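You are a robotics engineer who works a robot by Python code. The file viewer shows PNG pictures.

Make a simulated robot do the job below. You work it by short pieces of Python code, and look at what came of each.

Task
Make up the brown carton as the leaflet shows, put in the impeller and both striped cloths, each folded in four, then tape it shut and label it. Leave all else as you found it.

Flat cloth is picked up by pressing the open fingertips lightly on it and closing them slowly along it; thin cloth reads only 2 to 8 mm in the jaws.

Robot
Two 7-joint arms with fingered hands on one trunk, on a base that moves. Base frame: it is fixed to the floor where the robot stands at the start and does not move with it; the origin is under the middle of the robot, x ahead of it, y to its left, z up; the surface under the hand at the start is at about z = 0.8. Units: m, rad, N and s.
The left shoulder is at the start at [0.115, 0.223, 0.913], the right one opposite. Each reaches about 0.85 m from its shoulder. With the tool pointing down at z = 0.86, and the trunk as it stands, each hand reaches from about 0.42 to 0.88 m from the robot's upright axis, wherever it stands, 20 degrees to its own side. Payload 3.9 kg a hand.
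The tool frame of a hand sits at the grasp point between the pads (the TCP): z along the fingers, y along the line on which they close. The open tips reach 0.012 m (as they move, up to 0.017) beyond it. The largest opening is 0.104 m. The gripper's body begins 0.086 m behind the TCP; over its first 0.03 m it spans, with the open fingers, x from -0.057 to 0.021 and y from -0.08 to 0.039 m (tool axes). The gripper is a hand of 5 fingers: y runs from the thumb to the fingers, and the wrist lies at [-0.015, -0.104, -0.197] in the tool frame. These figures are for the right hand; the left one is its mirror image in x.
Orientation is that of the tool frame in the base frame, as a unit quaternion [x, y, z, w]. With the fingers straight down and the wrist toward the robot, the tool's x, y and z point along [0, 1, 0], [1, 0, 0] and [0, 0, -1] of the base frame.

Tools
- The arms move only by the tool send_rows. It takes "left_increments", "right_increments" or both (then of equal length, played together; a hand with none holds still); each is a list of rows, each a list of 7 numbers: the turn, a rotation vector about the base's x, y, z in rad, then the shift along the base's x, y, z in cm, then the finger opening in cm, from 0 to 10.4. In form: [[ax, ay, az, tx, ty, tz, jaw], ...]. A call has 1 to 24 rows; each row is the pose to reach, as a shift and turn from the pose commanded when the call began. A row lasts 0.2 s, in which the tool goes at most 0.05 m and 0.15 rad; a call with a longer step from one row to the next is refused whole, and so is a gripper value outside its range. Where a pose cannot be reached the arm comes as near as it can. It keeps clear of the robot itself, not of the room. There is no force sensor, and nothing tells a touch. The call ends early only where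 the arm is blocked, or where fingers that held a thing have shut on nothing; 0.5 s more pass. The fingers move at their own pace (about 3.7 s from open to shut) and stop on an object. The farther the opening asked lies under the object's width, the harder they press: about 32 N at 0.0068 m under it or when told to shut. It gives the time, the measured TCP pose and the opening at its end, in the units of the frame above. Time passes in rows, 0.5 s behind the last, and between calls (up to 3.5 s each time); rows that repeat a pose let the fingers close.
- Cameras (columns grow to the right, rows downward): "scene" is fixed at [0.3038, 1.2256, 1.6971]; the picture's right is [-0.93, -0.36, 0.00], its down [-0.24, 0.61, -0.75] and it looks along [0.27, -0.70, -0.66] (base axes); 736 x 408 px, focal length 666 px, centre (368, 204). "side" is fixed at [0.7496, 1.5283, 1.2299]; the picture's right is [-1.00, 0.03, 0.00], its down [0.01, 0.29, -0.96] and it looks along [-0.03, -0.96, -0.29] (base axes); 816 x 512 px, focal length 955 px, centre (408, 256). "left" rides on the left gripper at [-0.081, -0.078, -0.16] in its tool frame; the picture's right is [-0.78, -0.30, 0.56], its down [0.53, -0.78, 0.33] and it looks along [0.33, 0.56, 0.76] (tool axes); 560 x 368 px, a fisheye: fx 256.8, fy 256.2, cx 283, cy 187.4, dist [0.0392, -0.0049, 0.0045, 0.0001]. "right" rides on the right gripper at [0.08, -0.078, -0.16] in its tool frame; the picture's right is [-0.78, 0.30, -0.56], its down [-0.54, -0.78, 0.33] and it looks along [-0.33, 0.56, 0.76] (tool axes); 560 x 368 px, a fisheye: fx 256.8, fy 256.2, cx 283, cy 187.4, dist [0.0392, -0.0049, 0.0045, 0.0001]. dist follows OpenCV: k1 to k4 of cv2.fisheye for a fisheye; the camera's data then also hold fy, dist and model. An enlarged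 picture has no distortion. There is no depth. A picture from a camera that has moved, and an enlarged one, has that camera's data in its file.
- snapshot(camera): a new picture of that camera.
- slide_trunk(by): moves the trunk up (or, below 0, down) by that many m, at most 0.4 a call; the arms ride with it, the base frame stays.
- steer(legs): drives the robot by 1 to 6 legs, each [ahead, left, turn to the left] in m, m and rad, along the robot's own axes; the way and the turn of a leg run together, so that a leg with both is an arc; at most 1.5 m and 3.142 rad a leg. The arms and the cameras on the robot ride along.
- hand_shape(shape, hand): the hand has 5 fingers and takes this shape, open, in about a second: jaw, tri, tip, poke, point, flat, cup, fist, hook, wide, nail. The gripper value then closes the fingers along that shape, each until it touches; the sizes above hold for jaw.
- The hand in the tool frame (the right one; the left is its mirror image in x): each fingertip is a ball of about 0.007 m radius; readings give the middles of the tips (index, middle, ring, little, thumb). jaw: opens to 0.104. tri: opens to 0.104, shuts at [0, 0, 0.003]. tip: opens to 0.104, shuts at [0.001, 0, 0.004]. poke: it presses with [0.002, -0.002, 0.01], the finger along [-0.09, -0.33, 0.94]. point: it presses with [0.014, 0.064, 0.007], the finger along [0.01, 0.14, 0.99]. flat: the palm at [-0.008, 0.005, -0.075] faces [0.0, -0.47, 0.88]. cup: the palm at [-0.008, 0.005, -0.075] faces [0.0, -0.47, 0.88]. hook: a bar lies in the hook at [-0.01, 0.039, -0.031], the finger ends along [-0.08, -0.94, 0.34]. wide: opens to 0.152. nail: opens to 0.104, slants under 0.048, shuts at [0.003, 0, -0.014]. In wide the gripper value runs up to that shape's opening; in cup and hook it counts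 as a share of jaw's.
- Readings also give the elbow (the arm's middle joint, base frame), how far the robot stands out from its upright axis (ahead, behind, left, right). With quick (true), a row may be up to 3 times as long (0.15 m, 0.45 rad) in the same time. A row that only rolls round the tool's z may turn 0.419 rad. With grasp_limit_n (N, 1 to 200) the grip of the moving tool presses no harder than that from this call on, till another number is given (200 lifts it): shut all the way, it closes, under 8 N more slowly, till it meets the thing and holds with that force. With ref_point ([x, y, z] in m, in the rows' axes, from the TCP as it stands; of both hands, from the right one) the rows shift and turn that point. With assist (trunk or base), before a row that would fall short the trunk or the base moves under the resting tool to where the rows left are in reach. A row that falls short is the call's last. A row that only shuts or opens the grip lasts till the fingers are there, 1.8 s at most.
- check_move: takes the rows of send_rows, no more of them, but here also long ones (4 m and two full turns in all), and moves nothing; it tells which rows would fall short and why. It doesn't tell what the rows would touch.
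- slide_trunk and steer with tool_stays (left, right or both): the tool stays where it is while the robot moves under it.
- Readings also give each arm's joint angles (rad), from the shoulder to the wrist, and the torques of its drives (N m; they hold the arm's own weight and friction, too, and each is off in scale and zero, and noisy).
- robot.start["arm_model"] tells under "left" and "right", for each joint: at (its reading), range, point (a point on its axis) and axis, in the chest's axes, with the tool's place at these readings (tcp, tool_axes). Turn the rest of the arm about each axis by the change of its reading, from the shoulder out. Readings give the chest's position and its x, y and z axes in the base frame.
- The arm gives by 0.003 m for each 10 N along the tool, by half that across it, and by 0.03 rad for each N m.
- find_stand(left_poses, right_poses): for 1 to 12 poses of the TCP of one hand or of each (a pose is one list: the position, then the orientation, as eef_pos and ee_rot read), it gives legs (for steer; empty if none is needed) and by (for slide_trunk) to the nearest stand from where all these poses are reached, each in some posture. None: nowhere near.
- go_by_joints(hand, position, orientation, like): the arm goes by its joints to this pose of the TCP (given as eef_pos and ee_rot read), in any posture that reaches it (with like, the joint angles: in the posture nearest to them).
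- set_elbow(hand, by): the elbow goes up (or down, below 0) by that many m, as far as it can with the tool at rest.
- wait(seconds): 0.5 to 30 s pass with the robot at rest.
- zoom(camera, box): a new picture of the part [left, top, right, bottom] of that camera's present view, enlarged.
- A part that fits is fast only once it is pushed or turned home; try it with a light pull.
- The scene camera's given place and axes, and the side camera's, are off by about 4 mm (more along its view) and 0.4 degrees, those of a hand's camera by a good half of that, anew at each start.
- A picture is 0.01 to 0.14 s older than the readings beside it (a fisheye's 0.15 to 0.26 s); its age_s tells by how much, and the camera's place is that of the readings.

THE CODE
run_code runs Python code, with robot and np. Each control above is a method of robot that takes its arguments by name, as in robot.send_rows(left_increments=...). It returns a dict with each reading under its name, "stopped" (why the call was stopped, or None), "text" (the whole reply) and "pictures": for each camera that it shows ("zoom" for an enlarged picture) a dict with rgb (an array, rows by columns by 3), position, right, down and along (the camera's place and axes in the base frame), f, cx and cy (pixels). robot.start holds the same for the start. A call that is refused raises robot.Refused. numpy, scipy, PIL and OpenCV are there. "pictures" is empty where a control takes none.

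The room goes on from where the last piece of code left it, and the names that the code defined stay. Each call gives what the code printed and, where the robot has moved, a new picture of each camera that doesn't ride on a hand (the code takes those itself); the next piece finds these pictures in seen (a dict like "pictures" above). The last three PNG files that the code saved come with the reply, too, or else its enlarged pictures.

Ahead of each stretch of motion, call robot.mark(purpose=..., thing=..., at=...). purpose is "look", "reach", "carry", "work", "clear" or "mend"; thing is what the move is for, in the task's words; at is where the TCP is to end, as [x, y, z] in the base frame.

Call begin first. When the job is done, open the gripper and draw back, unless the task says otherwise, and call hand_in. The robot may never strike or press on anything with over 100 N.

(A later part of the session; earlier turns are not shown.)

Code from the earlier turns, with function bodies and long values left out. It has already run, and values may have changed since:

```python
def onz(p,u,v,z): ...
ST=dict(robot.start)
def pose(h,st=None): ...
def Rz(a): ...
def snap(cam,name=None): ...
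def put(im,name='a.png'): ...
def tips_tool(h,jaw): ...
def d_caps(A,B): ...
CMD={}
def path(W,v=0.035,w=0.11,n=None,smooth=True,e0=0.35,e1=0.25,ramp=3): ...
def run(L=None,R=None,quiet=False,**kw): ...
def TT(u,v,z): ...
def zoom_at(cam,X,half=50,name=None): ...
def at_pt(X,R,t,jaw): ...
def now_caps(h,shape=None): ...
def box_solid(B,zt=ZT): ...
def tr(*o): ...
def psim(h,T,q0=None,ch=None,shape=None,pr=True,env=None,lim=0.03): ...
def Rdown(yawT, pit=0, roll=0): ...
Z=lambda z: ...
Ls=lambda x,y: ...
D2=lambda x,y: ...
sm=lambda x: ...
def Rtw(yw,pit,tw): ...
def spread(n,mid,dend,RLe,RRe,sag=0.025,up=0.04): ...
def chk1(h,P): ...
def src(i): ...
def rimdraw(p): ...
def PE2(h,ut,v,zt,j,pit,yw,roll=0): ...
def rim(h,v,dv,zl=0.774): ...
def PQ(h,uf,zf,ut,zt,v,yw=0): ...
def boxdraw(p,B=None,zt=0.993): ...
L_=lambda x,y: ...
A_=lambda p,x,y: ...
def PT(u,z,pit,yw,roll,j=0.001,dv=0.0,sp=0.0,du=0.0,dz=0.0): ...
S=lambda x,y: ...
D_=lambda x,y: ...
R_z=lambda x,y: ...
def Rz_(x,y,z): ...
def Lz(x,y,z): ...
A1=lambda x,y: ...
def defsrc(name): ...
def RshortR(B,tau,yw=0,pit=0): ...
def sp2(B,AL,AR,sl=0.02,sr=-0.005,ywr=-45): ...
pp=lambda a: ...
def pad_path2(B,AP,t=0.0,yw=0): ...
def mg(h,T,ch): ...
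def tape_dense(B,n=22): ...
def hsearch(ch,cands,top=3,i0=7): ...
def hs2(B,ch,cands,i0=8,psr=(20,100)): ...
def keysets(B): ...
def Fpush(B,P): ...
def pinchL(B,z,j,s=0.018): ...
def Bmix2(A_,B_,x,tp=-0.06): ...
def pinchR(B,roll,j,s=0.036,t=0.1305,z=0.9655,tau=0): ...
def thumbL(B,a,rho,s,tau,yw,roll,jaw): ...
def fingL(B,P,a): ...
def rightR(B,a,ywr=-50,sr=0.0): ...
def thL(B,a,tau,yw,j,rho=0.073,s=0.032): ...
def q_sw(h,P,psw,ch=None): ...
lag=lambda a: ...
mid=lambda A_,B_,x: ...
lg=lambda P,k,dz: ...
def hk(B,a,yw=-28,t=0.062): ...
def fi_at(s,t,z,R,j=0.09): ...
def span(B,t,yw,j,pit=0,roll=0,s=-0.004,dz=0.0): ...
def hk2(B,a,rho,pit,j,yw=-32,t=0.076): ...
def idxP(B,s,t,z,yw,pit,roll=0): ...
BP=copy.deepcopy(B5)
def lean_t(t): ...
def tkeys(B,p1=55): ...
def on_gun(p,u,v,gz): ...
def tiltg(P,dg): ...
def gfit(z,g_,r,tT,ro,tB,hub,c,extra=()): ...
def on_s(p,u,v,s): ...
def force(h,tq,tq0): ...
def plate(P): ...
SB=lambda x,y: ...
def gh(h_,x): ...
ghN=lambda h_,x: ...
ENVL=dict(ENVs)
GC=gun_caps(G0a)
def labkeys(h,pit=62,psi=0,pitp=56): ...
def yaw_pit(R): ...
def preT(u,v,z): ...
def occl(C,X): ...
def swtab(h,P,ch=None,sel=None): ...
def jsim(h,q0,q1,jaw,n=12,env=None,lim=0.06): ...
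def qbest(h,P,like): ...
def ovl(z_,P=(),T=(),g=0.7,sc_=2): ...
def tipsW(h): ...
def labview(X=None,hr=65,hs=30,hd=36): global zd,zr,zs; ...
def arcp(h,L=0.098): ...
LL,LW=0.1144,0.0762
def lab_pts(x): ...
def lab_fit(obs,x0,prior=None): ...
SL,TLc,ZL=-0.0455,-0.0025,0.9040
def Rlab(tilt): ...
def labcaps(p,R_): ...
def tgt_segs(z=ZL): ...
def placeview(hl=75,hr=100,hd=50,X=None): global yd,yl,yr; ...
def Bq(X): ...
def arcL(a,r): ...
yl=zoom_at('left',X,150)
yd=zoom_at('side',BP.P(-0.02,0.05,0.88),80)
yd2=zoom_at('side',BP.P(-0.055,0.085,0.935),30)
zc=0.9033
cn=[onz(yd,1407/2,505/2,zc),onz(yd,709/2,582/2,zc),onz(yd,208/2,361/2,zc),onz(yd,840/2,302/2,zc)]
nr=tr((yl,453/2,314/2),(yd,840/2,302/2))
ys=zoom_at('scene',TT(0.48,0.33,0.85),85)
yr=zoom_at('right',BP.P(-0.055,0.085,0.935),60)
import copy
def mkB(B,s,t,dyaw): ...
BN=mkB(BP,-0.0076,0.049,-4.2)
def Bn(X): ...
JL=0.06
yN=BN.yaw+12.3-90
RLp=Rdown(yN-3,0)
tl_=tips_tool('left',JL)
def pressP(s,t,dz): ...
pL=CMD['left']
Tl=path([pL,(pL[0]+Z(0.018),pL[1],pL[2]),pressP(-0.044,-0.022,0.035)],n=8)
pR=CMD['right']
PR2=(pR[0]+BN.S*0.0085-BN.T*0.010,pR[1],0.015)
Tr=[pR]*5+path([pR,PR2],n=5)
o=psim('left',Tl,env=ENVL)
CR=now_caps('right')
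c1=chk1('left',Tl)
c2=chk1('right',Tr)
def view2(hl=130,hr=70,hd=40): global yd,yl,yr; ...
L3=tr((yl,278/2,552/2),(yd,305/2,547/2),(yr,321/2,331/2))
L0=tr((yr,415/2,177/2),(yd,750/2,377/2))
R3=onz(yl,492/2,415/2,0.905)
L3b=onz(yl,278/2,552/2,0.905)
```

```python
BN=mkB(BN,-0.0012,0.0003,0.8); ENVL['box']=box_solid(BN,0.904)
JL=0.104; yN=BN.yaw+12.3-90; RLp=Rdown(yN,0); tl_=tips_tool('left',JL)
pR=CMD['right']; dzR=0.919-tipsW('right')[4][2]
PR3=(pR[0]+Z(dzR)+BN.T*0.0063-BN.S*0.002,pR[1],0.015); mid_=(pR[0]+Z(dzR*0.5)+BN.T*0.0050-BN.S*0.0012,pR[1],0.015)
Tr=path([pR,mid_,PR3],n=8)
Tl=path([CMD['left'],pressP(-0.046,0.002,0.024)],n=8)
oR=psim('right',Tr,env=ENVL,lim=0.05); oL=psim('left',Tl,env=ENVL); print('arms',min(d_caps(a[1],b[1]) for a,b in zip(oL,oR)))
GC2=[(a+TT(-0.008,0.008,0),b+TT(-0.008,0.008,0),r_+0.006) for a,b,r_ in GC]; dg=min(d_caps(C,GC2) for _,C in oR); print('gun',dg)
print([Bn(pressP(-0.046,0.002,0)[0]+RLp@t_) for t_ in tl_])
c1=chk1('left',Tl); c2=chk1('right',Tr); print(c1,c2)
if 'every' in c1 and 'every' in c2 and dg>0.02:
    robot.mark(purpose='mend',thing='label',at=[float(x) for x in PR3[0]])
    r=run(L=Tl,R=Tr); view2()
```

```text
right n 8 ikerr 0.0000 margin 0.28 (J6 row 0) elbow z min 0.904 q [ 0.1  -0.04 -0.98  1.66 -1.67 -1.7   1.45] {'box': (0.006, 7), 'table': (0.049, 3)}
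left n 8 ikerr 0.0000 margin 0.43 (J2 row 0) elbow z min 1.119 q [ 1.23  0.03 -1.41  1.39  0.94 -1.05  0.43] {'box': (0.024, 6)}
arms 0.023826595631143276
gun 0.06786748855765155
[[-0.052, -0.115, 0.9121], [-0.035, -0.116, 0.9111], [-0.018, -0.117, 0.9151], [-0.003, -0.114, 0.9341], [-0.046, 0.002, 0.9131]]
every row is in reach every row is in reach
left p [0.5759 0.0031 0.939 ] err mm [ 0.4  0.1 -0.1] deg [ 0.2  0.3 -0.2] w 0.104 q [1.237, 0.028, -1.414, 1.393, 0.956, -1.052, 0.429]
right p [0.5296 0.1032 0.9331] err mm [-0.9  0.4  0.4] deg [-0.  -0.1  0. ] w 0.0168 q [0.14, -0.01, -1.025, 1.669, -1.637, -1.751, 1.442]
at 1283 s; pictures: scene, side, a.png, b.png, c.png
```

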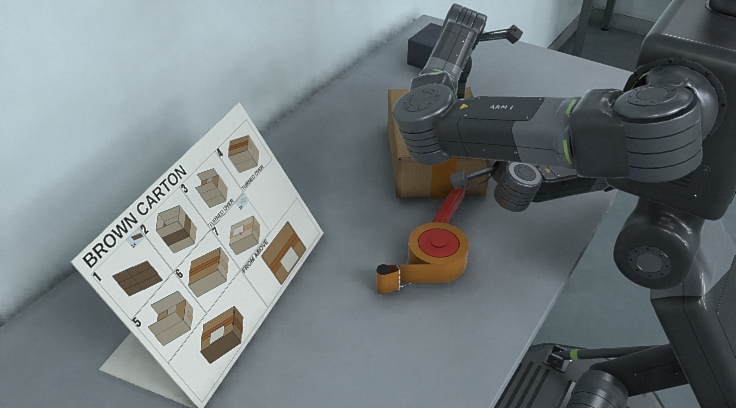

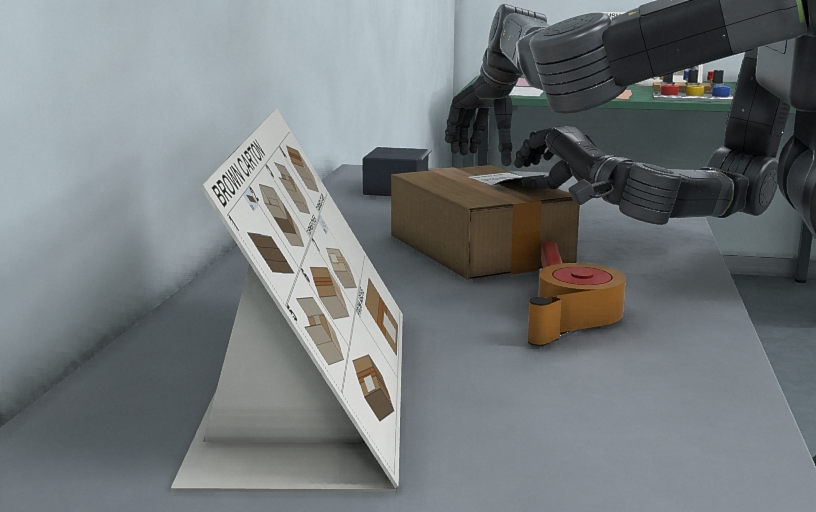

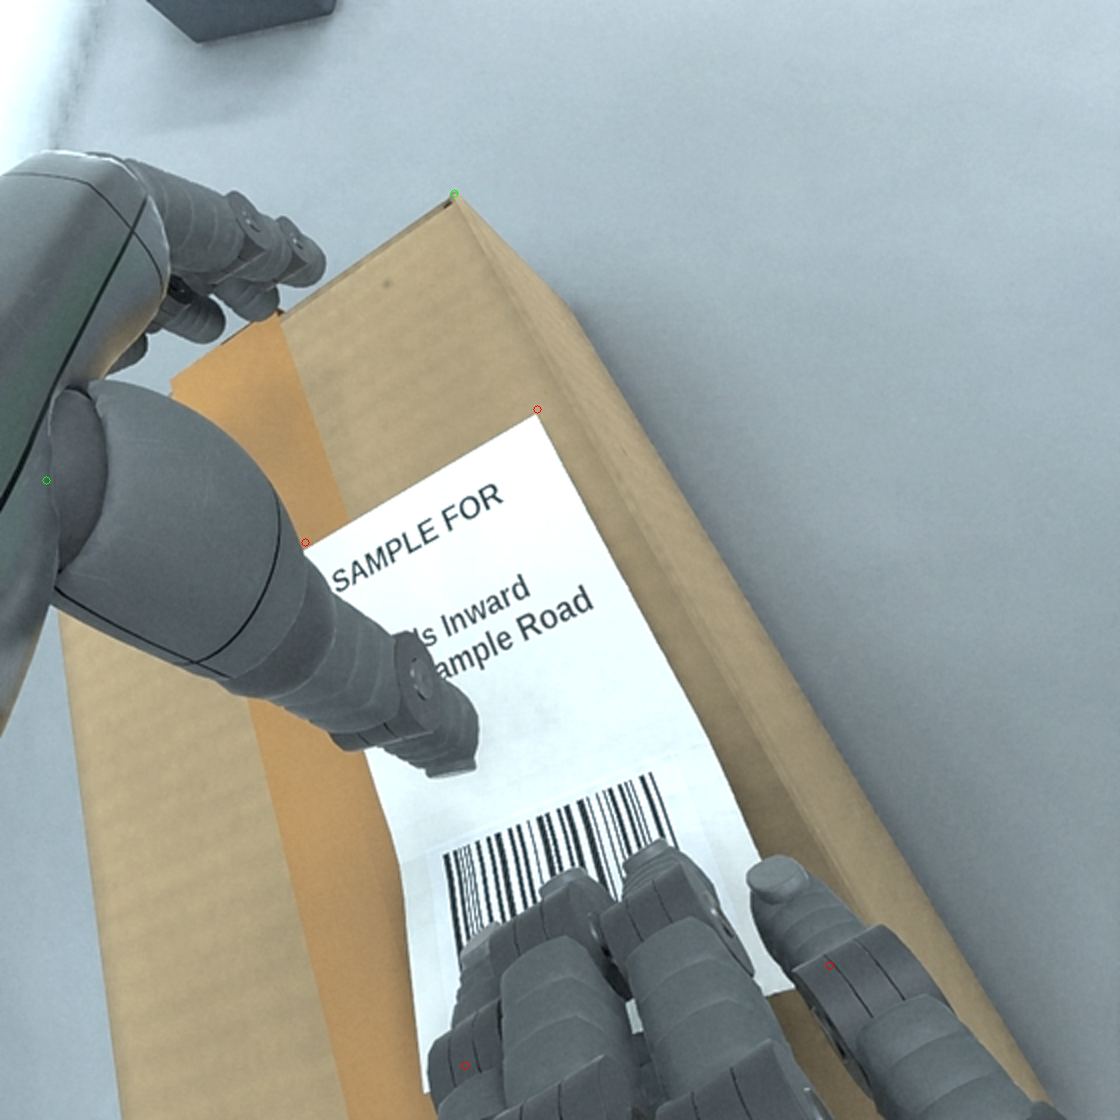

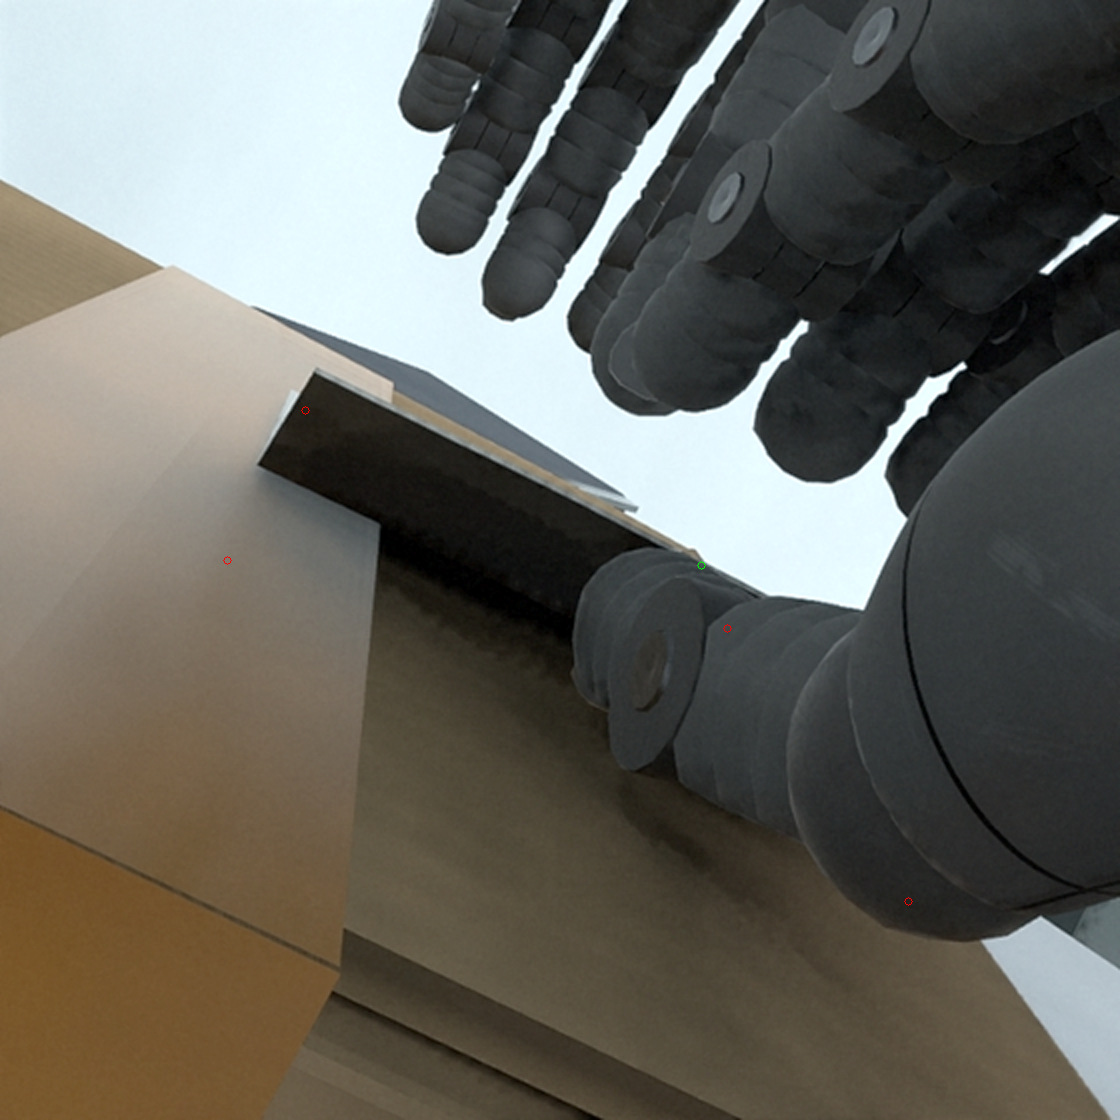

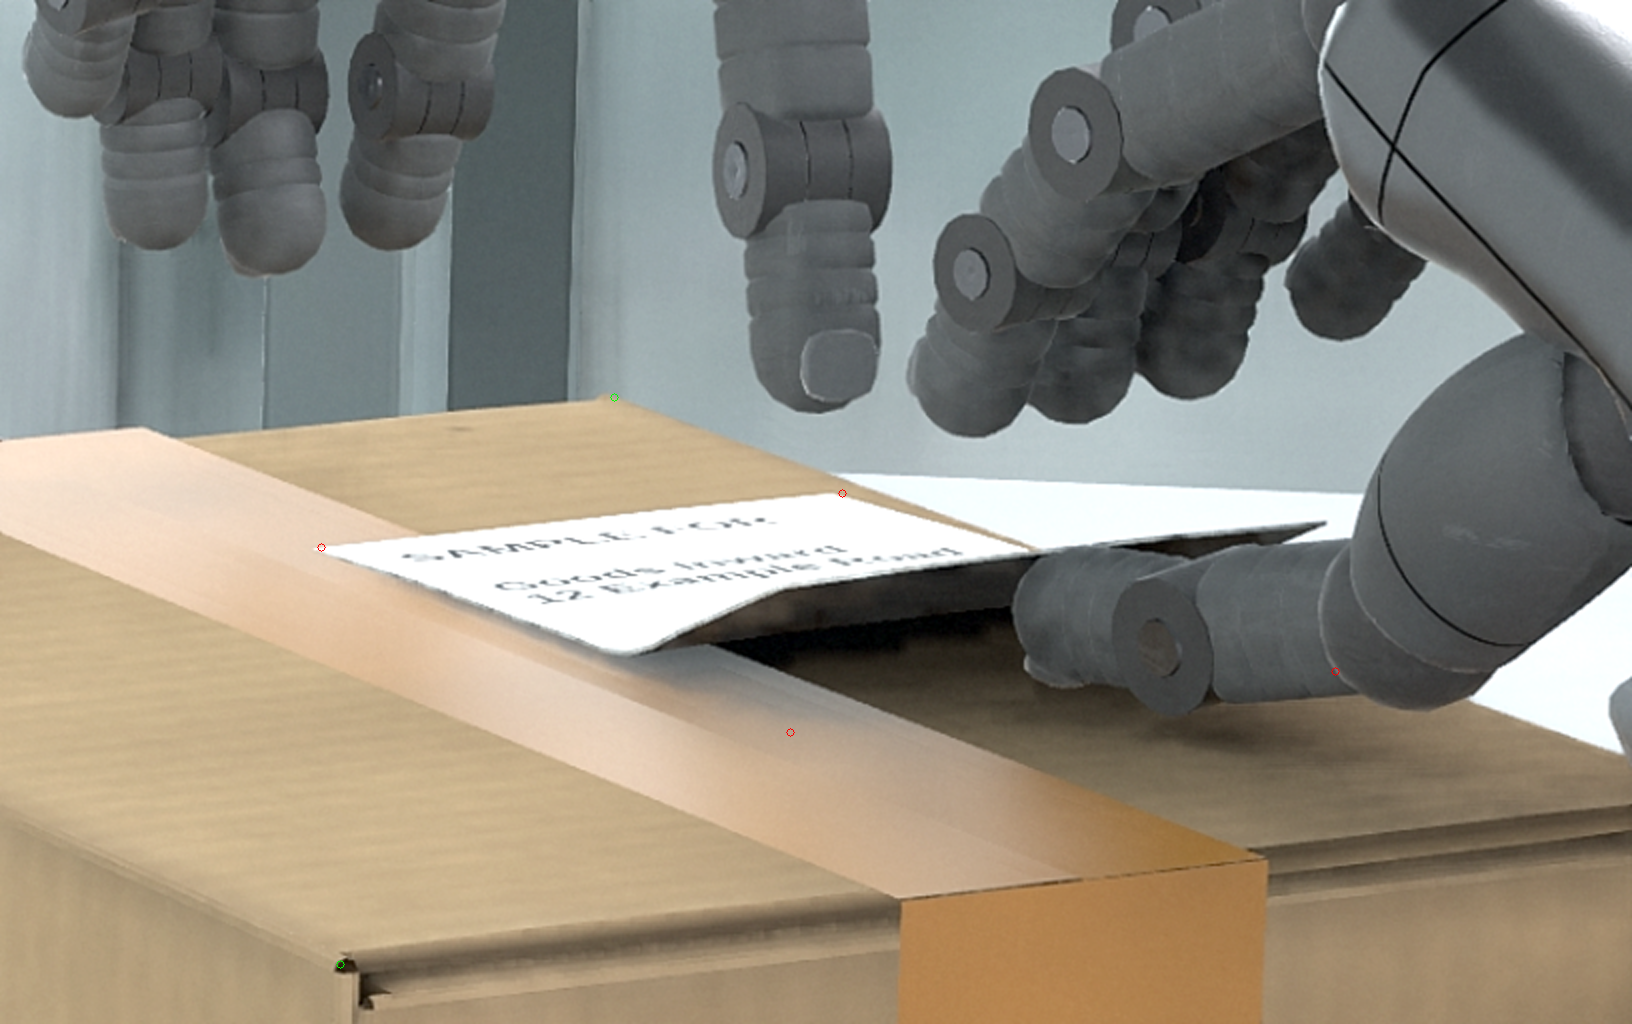

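```python
P1=(-0.046,0.002)
Tp=[pressP(*P1,d) for d in (0.018,0.010,0.004,0.0,-0.003,-0.006,-0.008)]
c1=chk1('left',Tp); print(c1)
robot.mark(purpose='work',thing='label',at=[float(x) for x in Tp[-1][0]])
tqL0=np.array(ST['left_joint torques'])
r=run(L=Tp); print([Bn(t_) for t_ in tipsW('left')],force('left',np.array(ST['left_joint torques']),tqL0))
eL=(pose('left')[0]-CMD['left'][0])[2]
if eL>0.004:
    pR=CMD['right']; Tr=[(pR[0]+BN.T*d,pR[1],0.015) for d in (0.002,0.005,0.008,0.011,0.013)]
    c2=chk1('right',Tr); print(c2); tqR0=np.array(ST['right_joint torques'])
    if 'every' in c2:
        robot.mark(purpose='clear',thing='label',at=[float(x) for x in Tr[-1][0]])
        r=run(R=Tr); print(force('right',np.array(ST['right_joint torques']),tqR0),Bn(tipsW('right')[4]),[Bn(t_) for t_ in tipsW('left')])
view2()
```

```text
every row is in reach
left p [0.5762 0.0026 0.9141] err mm [ 0.7 -0.4  7. ] deg [-1.1 -0.7  0.1] w 0.0968 q [1.185, 0.033, -1.433, 1.381, 0.888, -0.993, 0.442]
right p [0.5291 0.1033 0.9332] err mm [-1.4  0.5  0.5] deg [-0.2 -0.2  0.1] w 0.0152 q [0.14, -0.009, -1.025, 1.667, -1.637, -1.751, 1.443]
[[-0.0519, -0.117, 0.9124], [-0.0344, -0.1161, 0.9127], [-0.0174, -0.1182, 0.9153], [-0.0028, -0.114, 0.9345], [-0.0452, 0.0023, 0.9115]] [ 1.4  1.3 12.4]
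every row is in reach
left p [0.5755 0.003  0.9146] err mm [ 0.  -0.   7.5] deg [-1.  -0.7  0.1] w 0.0944 q [1.187, 0.03, -1.433, 1.379, 0.892, -0.997, 0.442]
right p [0.5252 0.1144 0.933 ] err mm [-0.  -0.3  0.3] deg [-0.2 -0.2  0.1] w 0.0168 q [0.133, -0.031, -1.038, 1.651, -1.653, -1.763, 1.443]
[0.1 1.7 1.3] [-0.0477, 0.0698, 0.9174] [[-0.0524, -0.1163, 0.9127], [-0.035, -0.1175, 0.9116], [-0.0179, -0.1175, 0.9157], [-0.0033, -0.1134, 0.9349], [-0.0455, 0.0001, 0.9123]]
at 1291 s; pictures: scene, side, a.png, b.png, c.png
```

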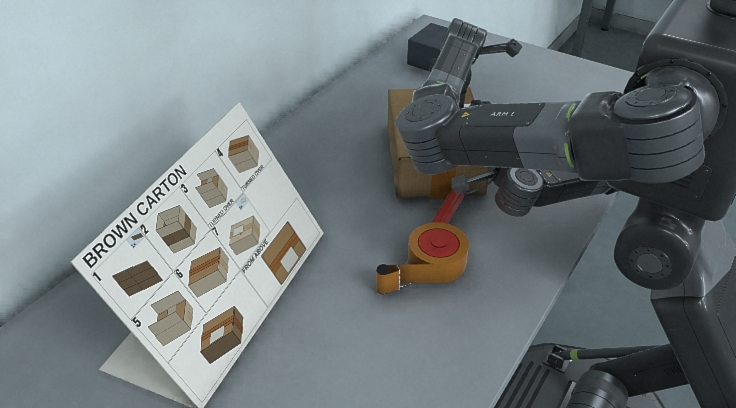

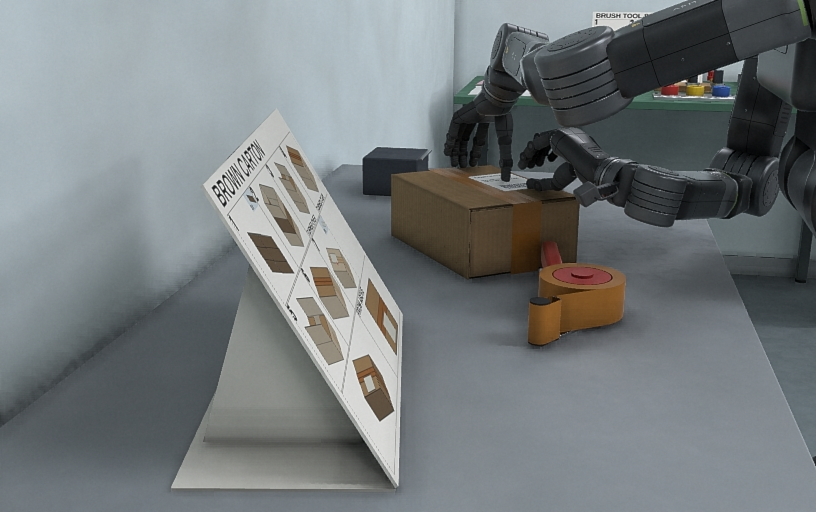

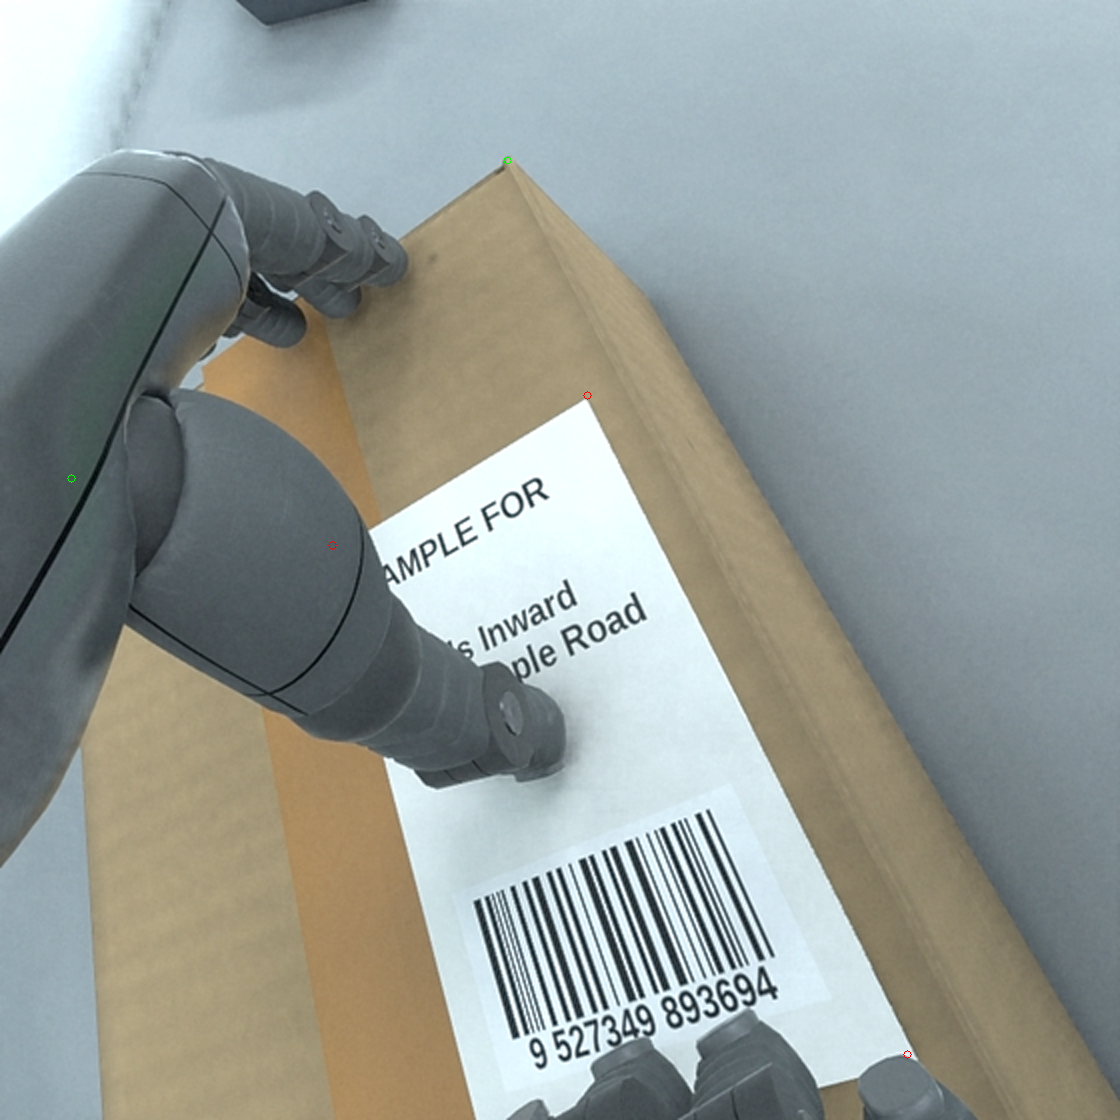

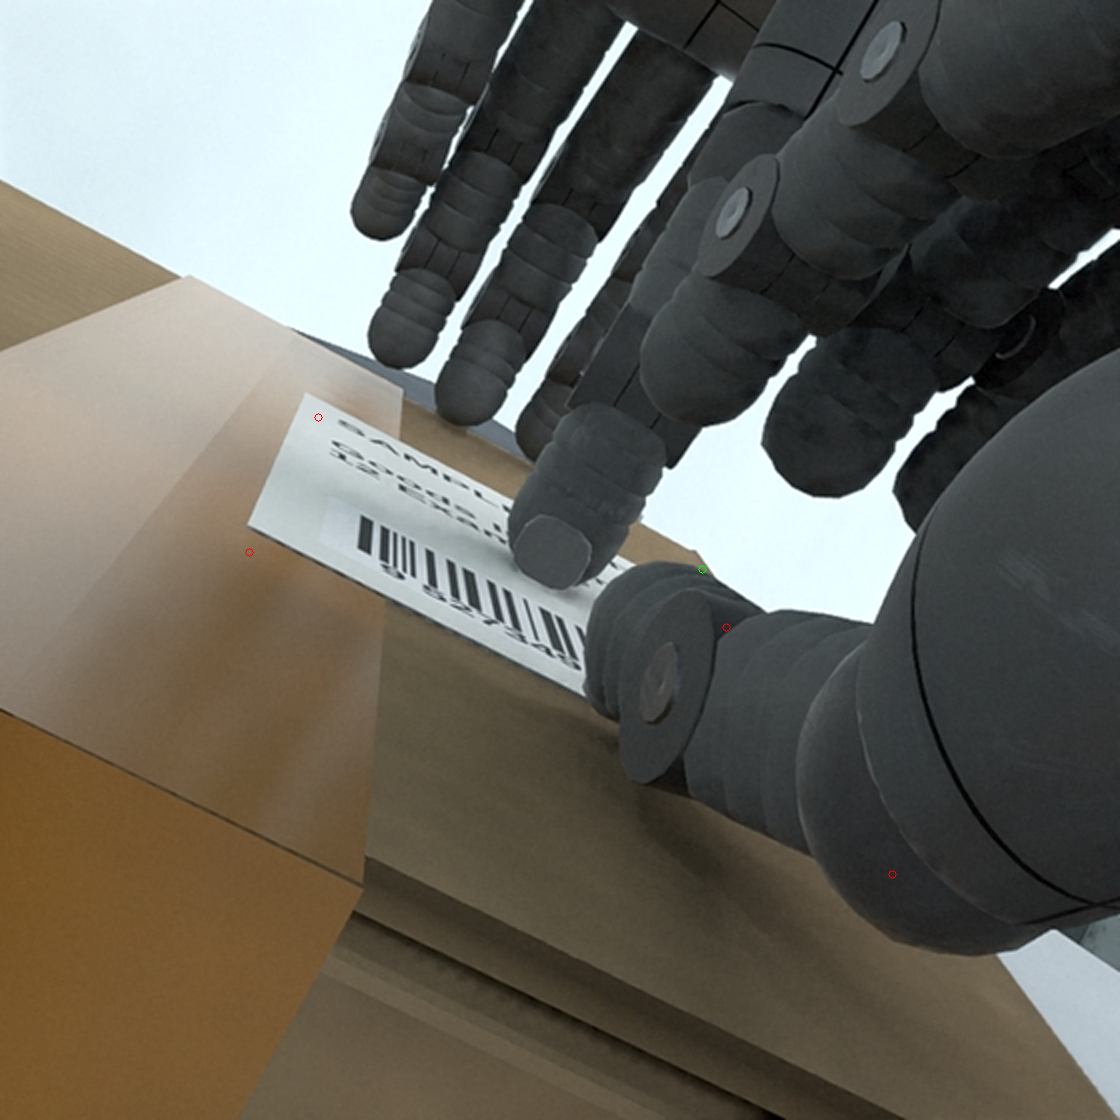

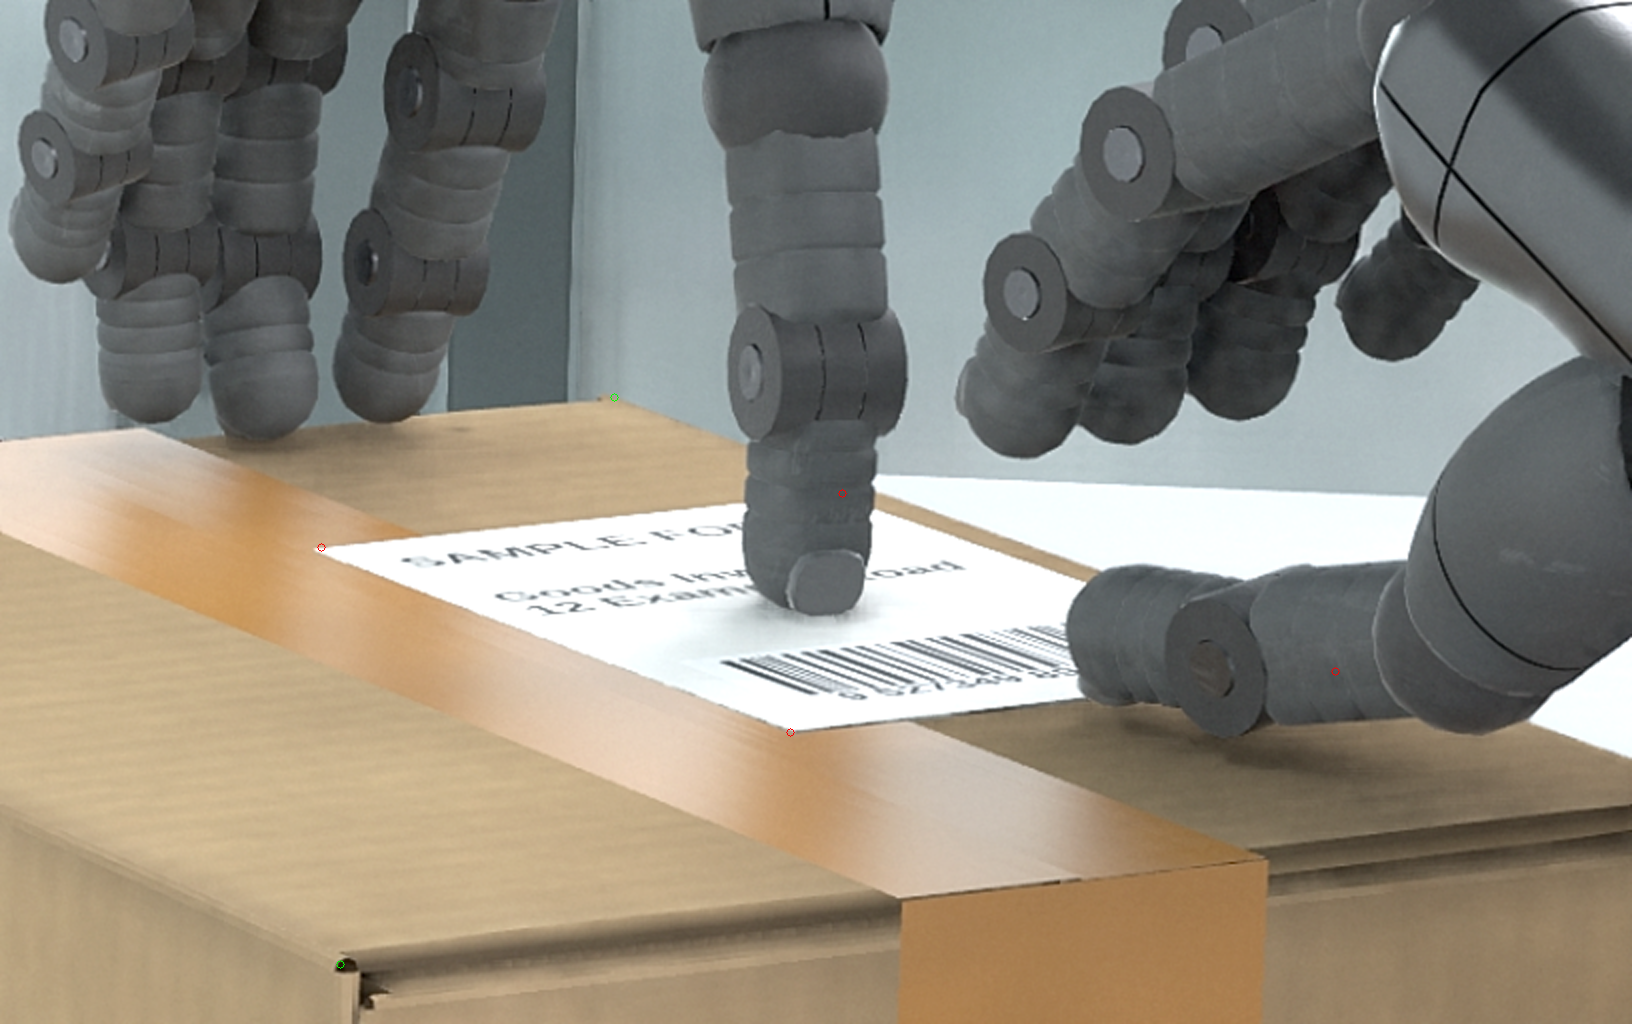

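```python
z0=zoom_at('right',BN.P(-0.03,0.057,ZL),22); ref_graze=z0
def pressJ(s,t,dz,j): return at_pt(BN.P(s,t,ZL+0.0008+0.0083+dz),RLp,tips_tool('left',j)[4],j)
def dab(s,t,j,dep): return [pressJ(s,t,d,j) for d in (0.010,0.002,-dep*0.6,-dep,-dep,0.001,0.009)]
S1,S2,S3=-0.0714,-0.046,-0.0206
TB=[pressJ(-0.046,0.002,0.0,0.104),pressJ(-0.046,0.002,0.009,0.104)]+dab(S1,0.001,0.104,0.010)+[pressJ(-0.046,0.001,0.013,0.104)]+dab(S3-0.002,0.001,0.104,0.0085)
pR=CMD['right']; PR4=(pR[0]+BN.T*0.045+Z(0.022),pR[1],0.015)
TrB=path([pR,(pR[0]+BN.T*0.012+Z(0.008),pR[1],0.015),PR4],n=7)
oR=psim('right',TrB,env=ENVL,lim=0.05); oL=psim('left',TB,env=ENVL); oRp=oR+[oR[-1]]*20
print('arms',min(d_caps(a[1],b[1]) for a,b in zip(oL,oRp)),'gun',min(d_caps(C,GC2) for _,C in oR))
c1=chk1('left',TB); c2=chk1('right',TrB); print(len(TB),c1,c2)
if 'every' in c1 and 'every' in c2:
    robot.mark(purpose='work',thing='label',at=[float(x) for x in TB[-3][0]])
    r=run(L=TB,R=TrB); view2()
    z1=zoom_at('right',BN.P(-0.04,0.057,ZL),30); put(np.hstack([ovl(z0,g=0.7,sc_=1),ovl(z1,g=0.7,sc_=1)]),'b.png')
```

```text
right n 7 ikerr 0.0000 margin 0.24 (J6 row 5) elbow z min 0.906 q [ 0.08 -0.14 -1.06  1.64 -1.77 -1.76  1.38] {'box': (0.008, 0)}
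left n 17 ikerr 0.0000 margin 0.39 (J2 row 6) elbow z min 1.099 q [ 1.2   0.04 -1.39  1.32  0.96 -1.01  0.34] {'box': (-0.01, 5)}
arms 0.03372866669409903 gun 0.06515963912169816
17 every row is in reach every row is in reach
left p [0.5974 0.0116 0.924 ] err mm [ 0.1  0.1 -0.1] deg [-0.1  0.1 -0.1] w 0.0992 q [1.22, 0.047, -1.415, 1.339, 0.97, -1.0, 0.367]
right p [0.5074 0.1557 0.9546] err mm [ 0.3 -0.2 -0.1] deg [-0.1 -0.1  0.1] w 0.0168 q [0.265, -0.059, -1.255, 1.649, -1.592, -1.988, 1.349]
at 1299 s; pictures: scene, side, a.png, c.png, b.png
```

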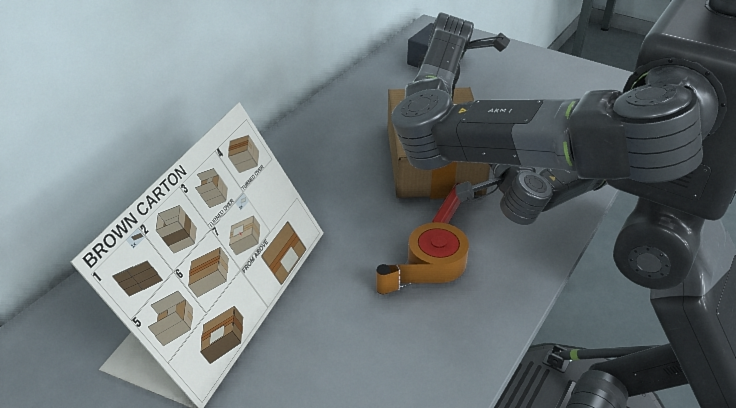

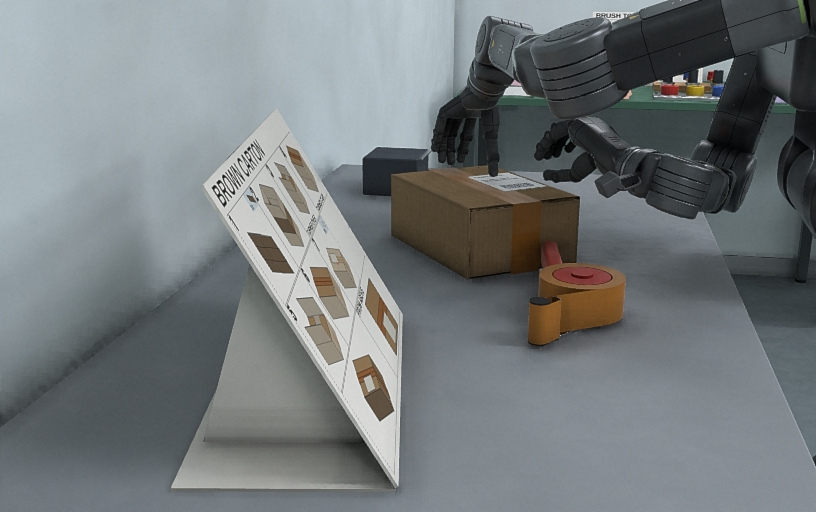

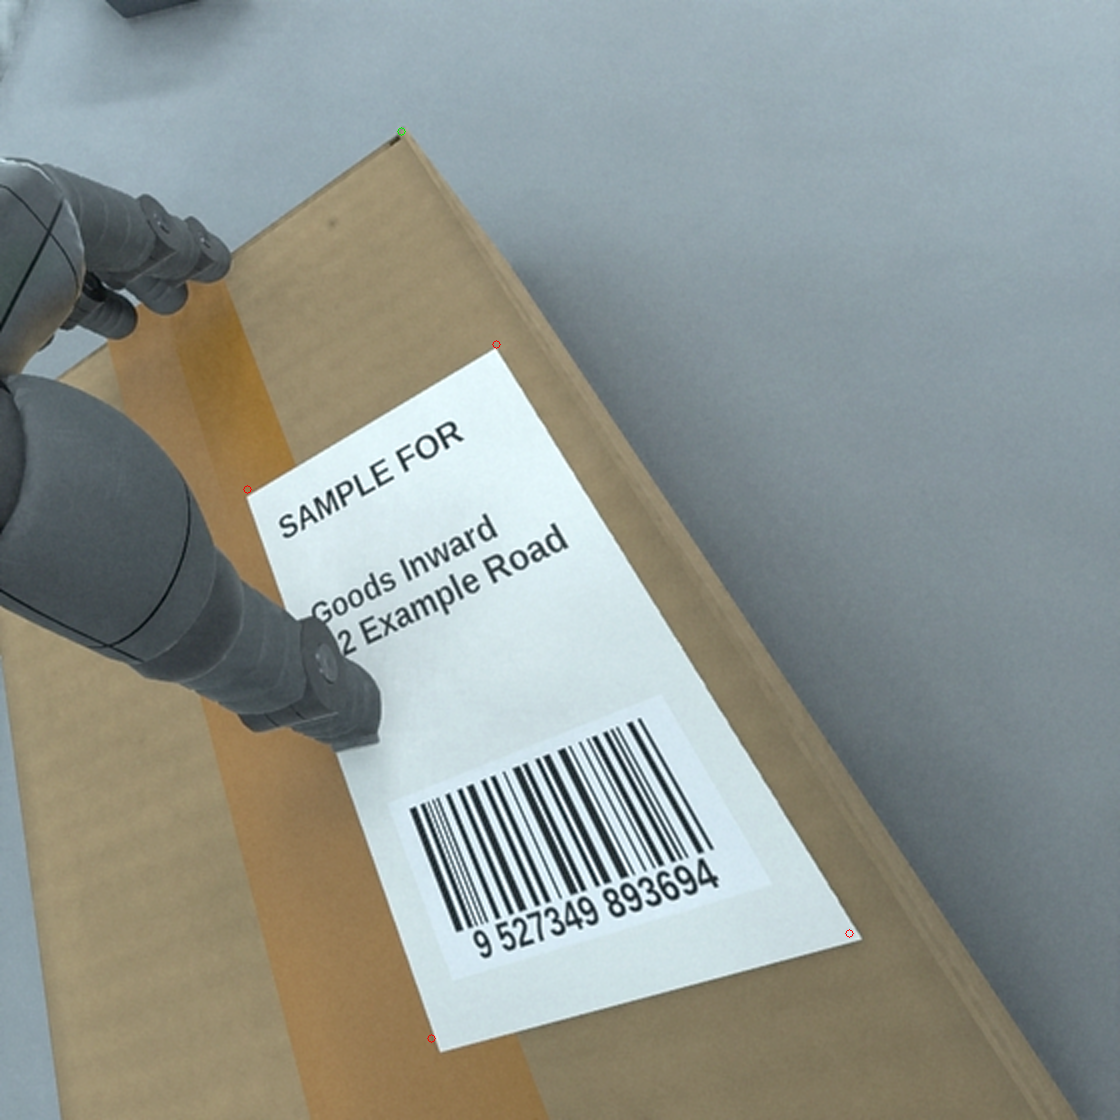

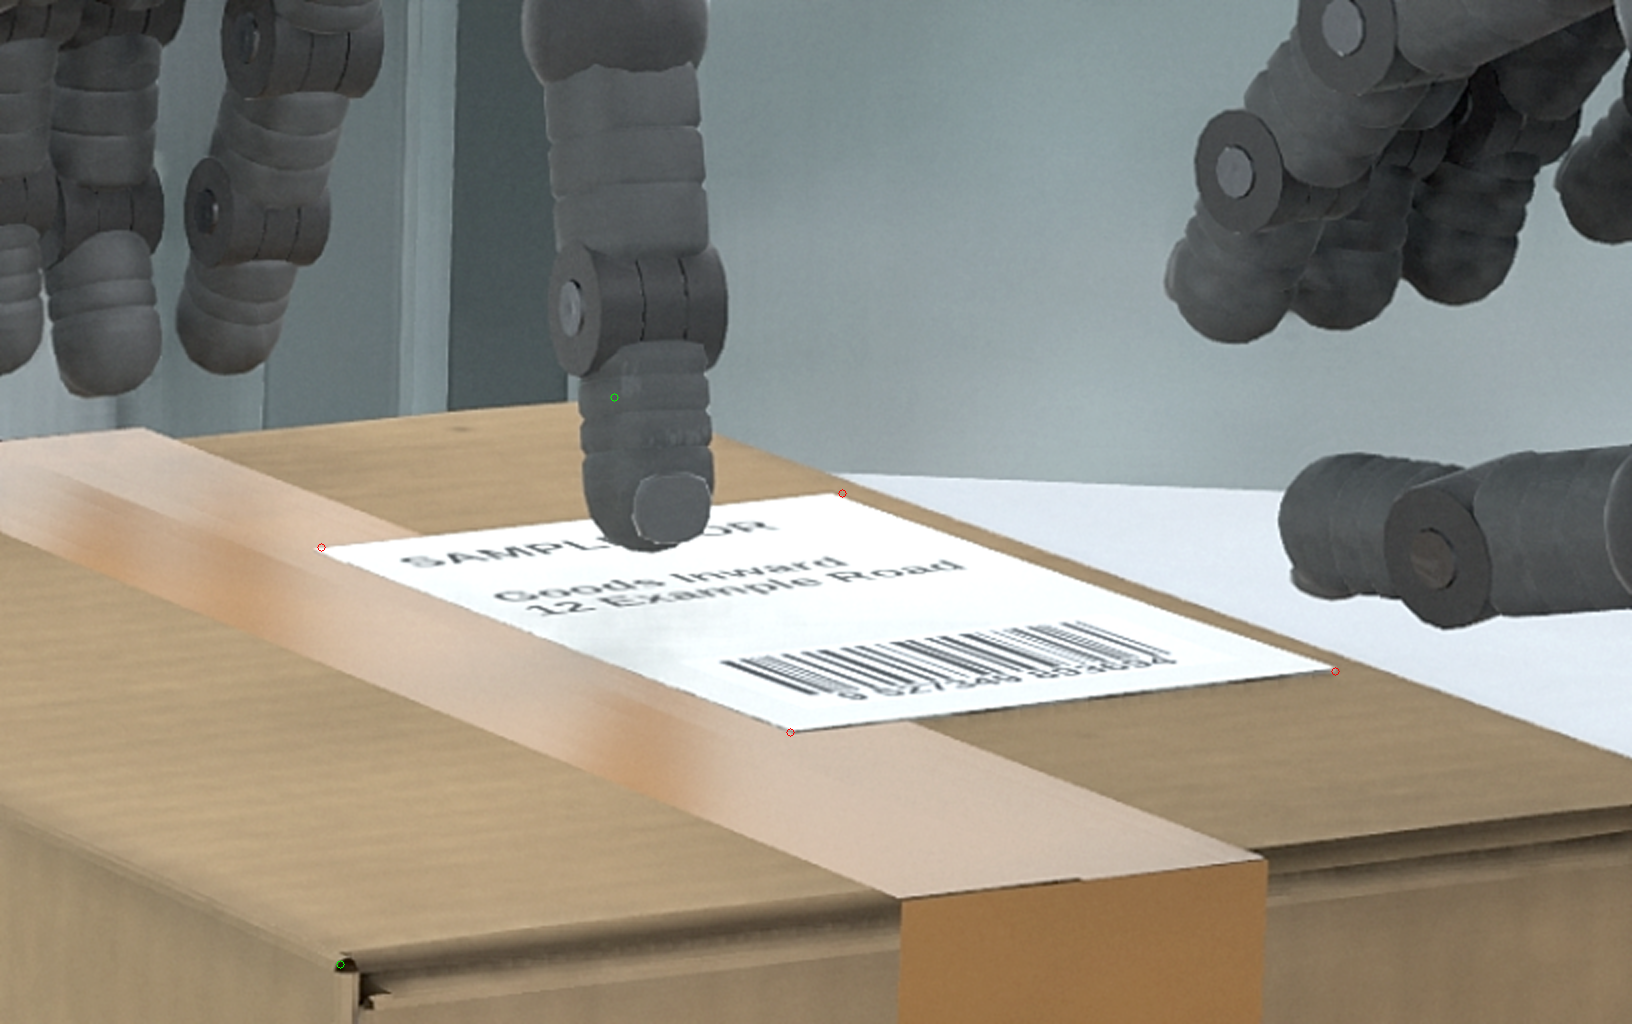

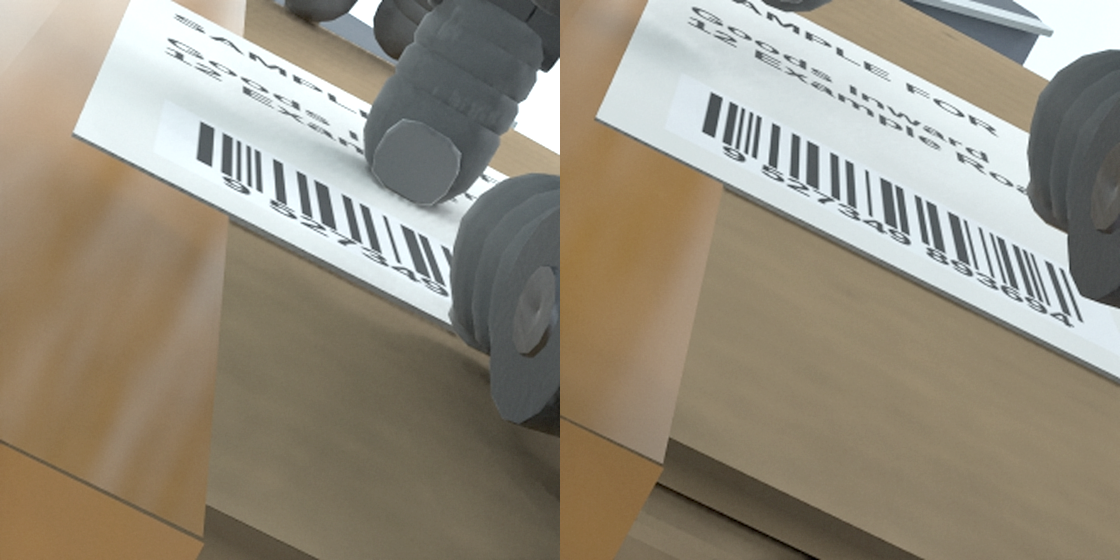

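```python
J6_=0.06
TC=path([CMD['left'],pressJ(S3-0.003,0.039,0.014,J6_)],n=8)+dab(S3-0.004,0.039,J6_,0.0065)+dab(S2-0.002,0.039,J6_,0.008)[:]
TC2=dab(S1-0.0015,0.039,J6_,0.009)
print([Bn(pressJ(S1-0.0015,0.039,0,J6_)[0]+RLp@t_) for t_ in tips_tool('left',J6_)])
oL=psim('left',TC+TC2,env=ENVL); CR=now_caps('right'); dm=min(d_caps(C,CR) for _,C in oL); print('arms',dm,len(TC))
c1=chk1('left',TC); print(c1)
if 'every' in c1 and dm>0.02:
    robot.mark(purpose='work',thing='label',at=[float(x) for x in TC2[-3][0]])
    tqL0=np.array(ST['left_joint torques'])
    r=run(L=TC+TC2[:4]); print([Bn(t_) for t_ in tipsW('left')],force('left',np.array(ST['left_joint torques']),tqL0)); view2()
```

```text
[[-0.0789, -0.0348, 0.9121], [-0.0619, -0.0354, 0.9115], [-0.0453, -0.0364, 0.9155], [-0.0303, -0.0355, 0.9316], [-0.0729, 0.039, 0.9131]]
left n 29 ikerr 0.0000 margin 0.46 (J2 row 0) elbow z min 1.084 q [ 1.14  0.15 -1.41  1.68  0.81 -1.14  0.57] {'box': (-0.009, 25)}
arms 0.018346468516116515 22
every row is in reach
at 1299 s; pictures: scene, side
```

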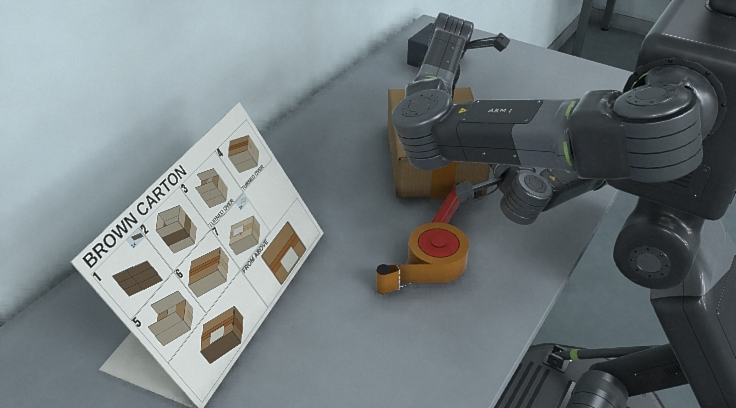

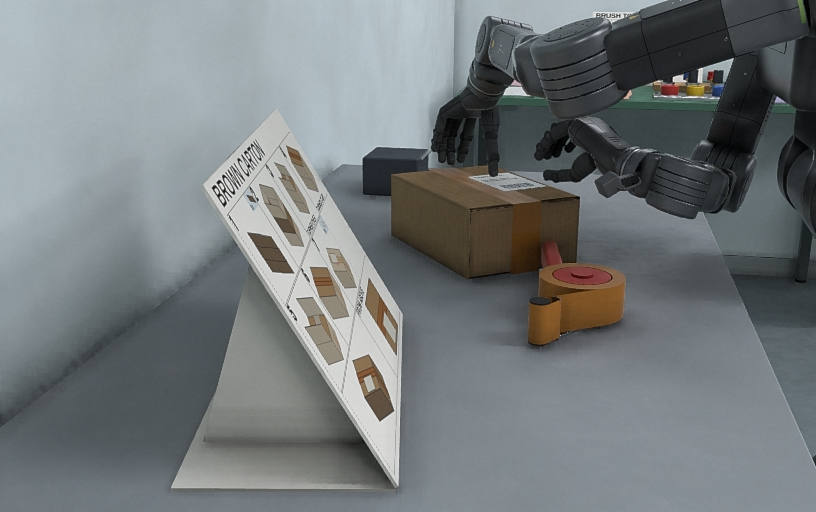

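```python
pR=CMD['right']
for rest,via in (((0.50,-0.10,1.02,0,35),(-0.125,0.085,0.965,-28,55)),((0.48,-0.08,1.0,5,45),(-0.13,0.08,0.96,-22,58)),((0.52,-0.12,1.04,0,25),(-0.12,0.07,0.965,-30,52))):
    REST_R=(TT(*rest[:3]),Rdown(rest[3],rest[4]),0.06)
    TrC=path([pR,(BN.P(*via[:3]),Rdown(via[3],via[4],2),0.025),REST_R],v=0.032,w=0.1)
    oR=psim('right',TrC,env=ENVL,lim=0.05); oRp=oR+[oR[-1]]*30
    print(len(TrC),'arms',np.round([d_caps(a[1],b[1]) for a,b in zip(oL,oRp)][:12],3),'gun',round(min(d_caps(C,GC2) for _,C in oR),3),chk1('right',TrC))
```

```text
right n 16 ikerr 0.0000 margin -0.09 (J4 row 9) elbow z min 0.904 q [ 0.1   1.91 -0.79  2.33 -0.62 -0.72  2.32] {'box': (0.029, 0)}
16 arms [0.072 0.074 0.066 0.056 0.044 0.044 0.055 0.077 0.101 0.113 0.125 0.144] gun 0.09 right hand would fall short: row 8, 9, 10, 11, 12, 13, 14, 15, 16 (row 8: joint 4 at its end (1 is at the shoulder); short by 0.016 m and 0.035 rad; another posture of the arm reaches the last pose; with assist the robot looks for a place from which the rows a
right n 16 ikerr 0.0000 margin 0.00 (J4 row 9) elbow z min 0.905 q [ 0.12  1.8  -1.01  2.31 -1.07 -0.91  2.5 ] {'box': (0.028, 0)}
16 arms [0.072 0.075 0.07  0.063 0.058 0.054 0.062 0.076 0.094 0.114 0.132 0.154] gun 0.087 every row is in reach
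right n 16 ikerr 0.0000 margin -0.09 (J4 row 8) elbow z min 0.905 q [ 0.08  2.   -0.58  2.23 -0.15 -0.45  2.07] {'box': (0.029, 0)}
16 arms [0.071 0.07  0.059 0.047 0.036 0.037 0.059 0.086 0.085 0.097 0.119 0.147] gun 0.09 right hand would fall short: row 8, 9, 10, 11, 12, 13, 14, 15, 16 (row 8: joint 4 at its end (1 is at the shoulder); short by 0.031 m and 0.07 rad; another posture of the arm reaches the last pose; with assist the robot looks for a place from which the rows ar
at 1299 s; pictures: scene, side
```

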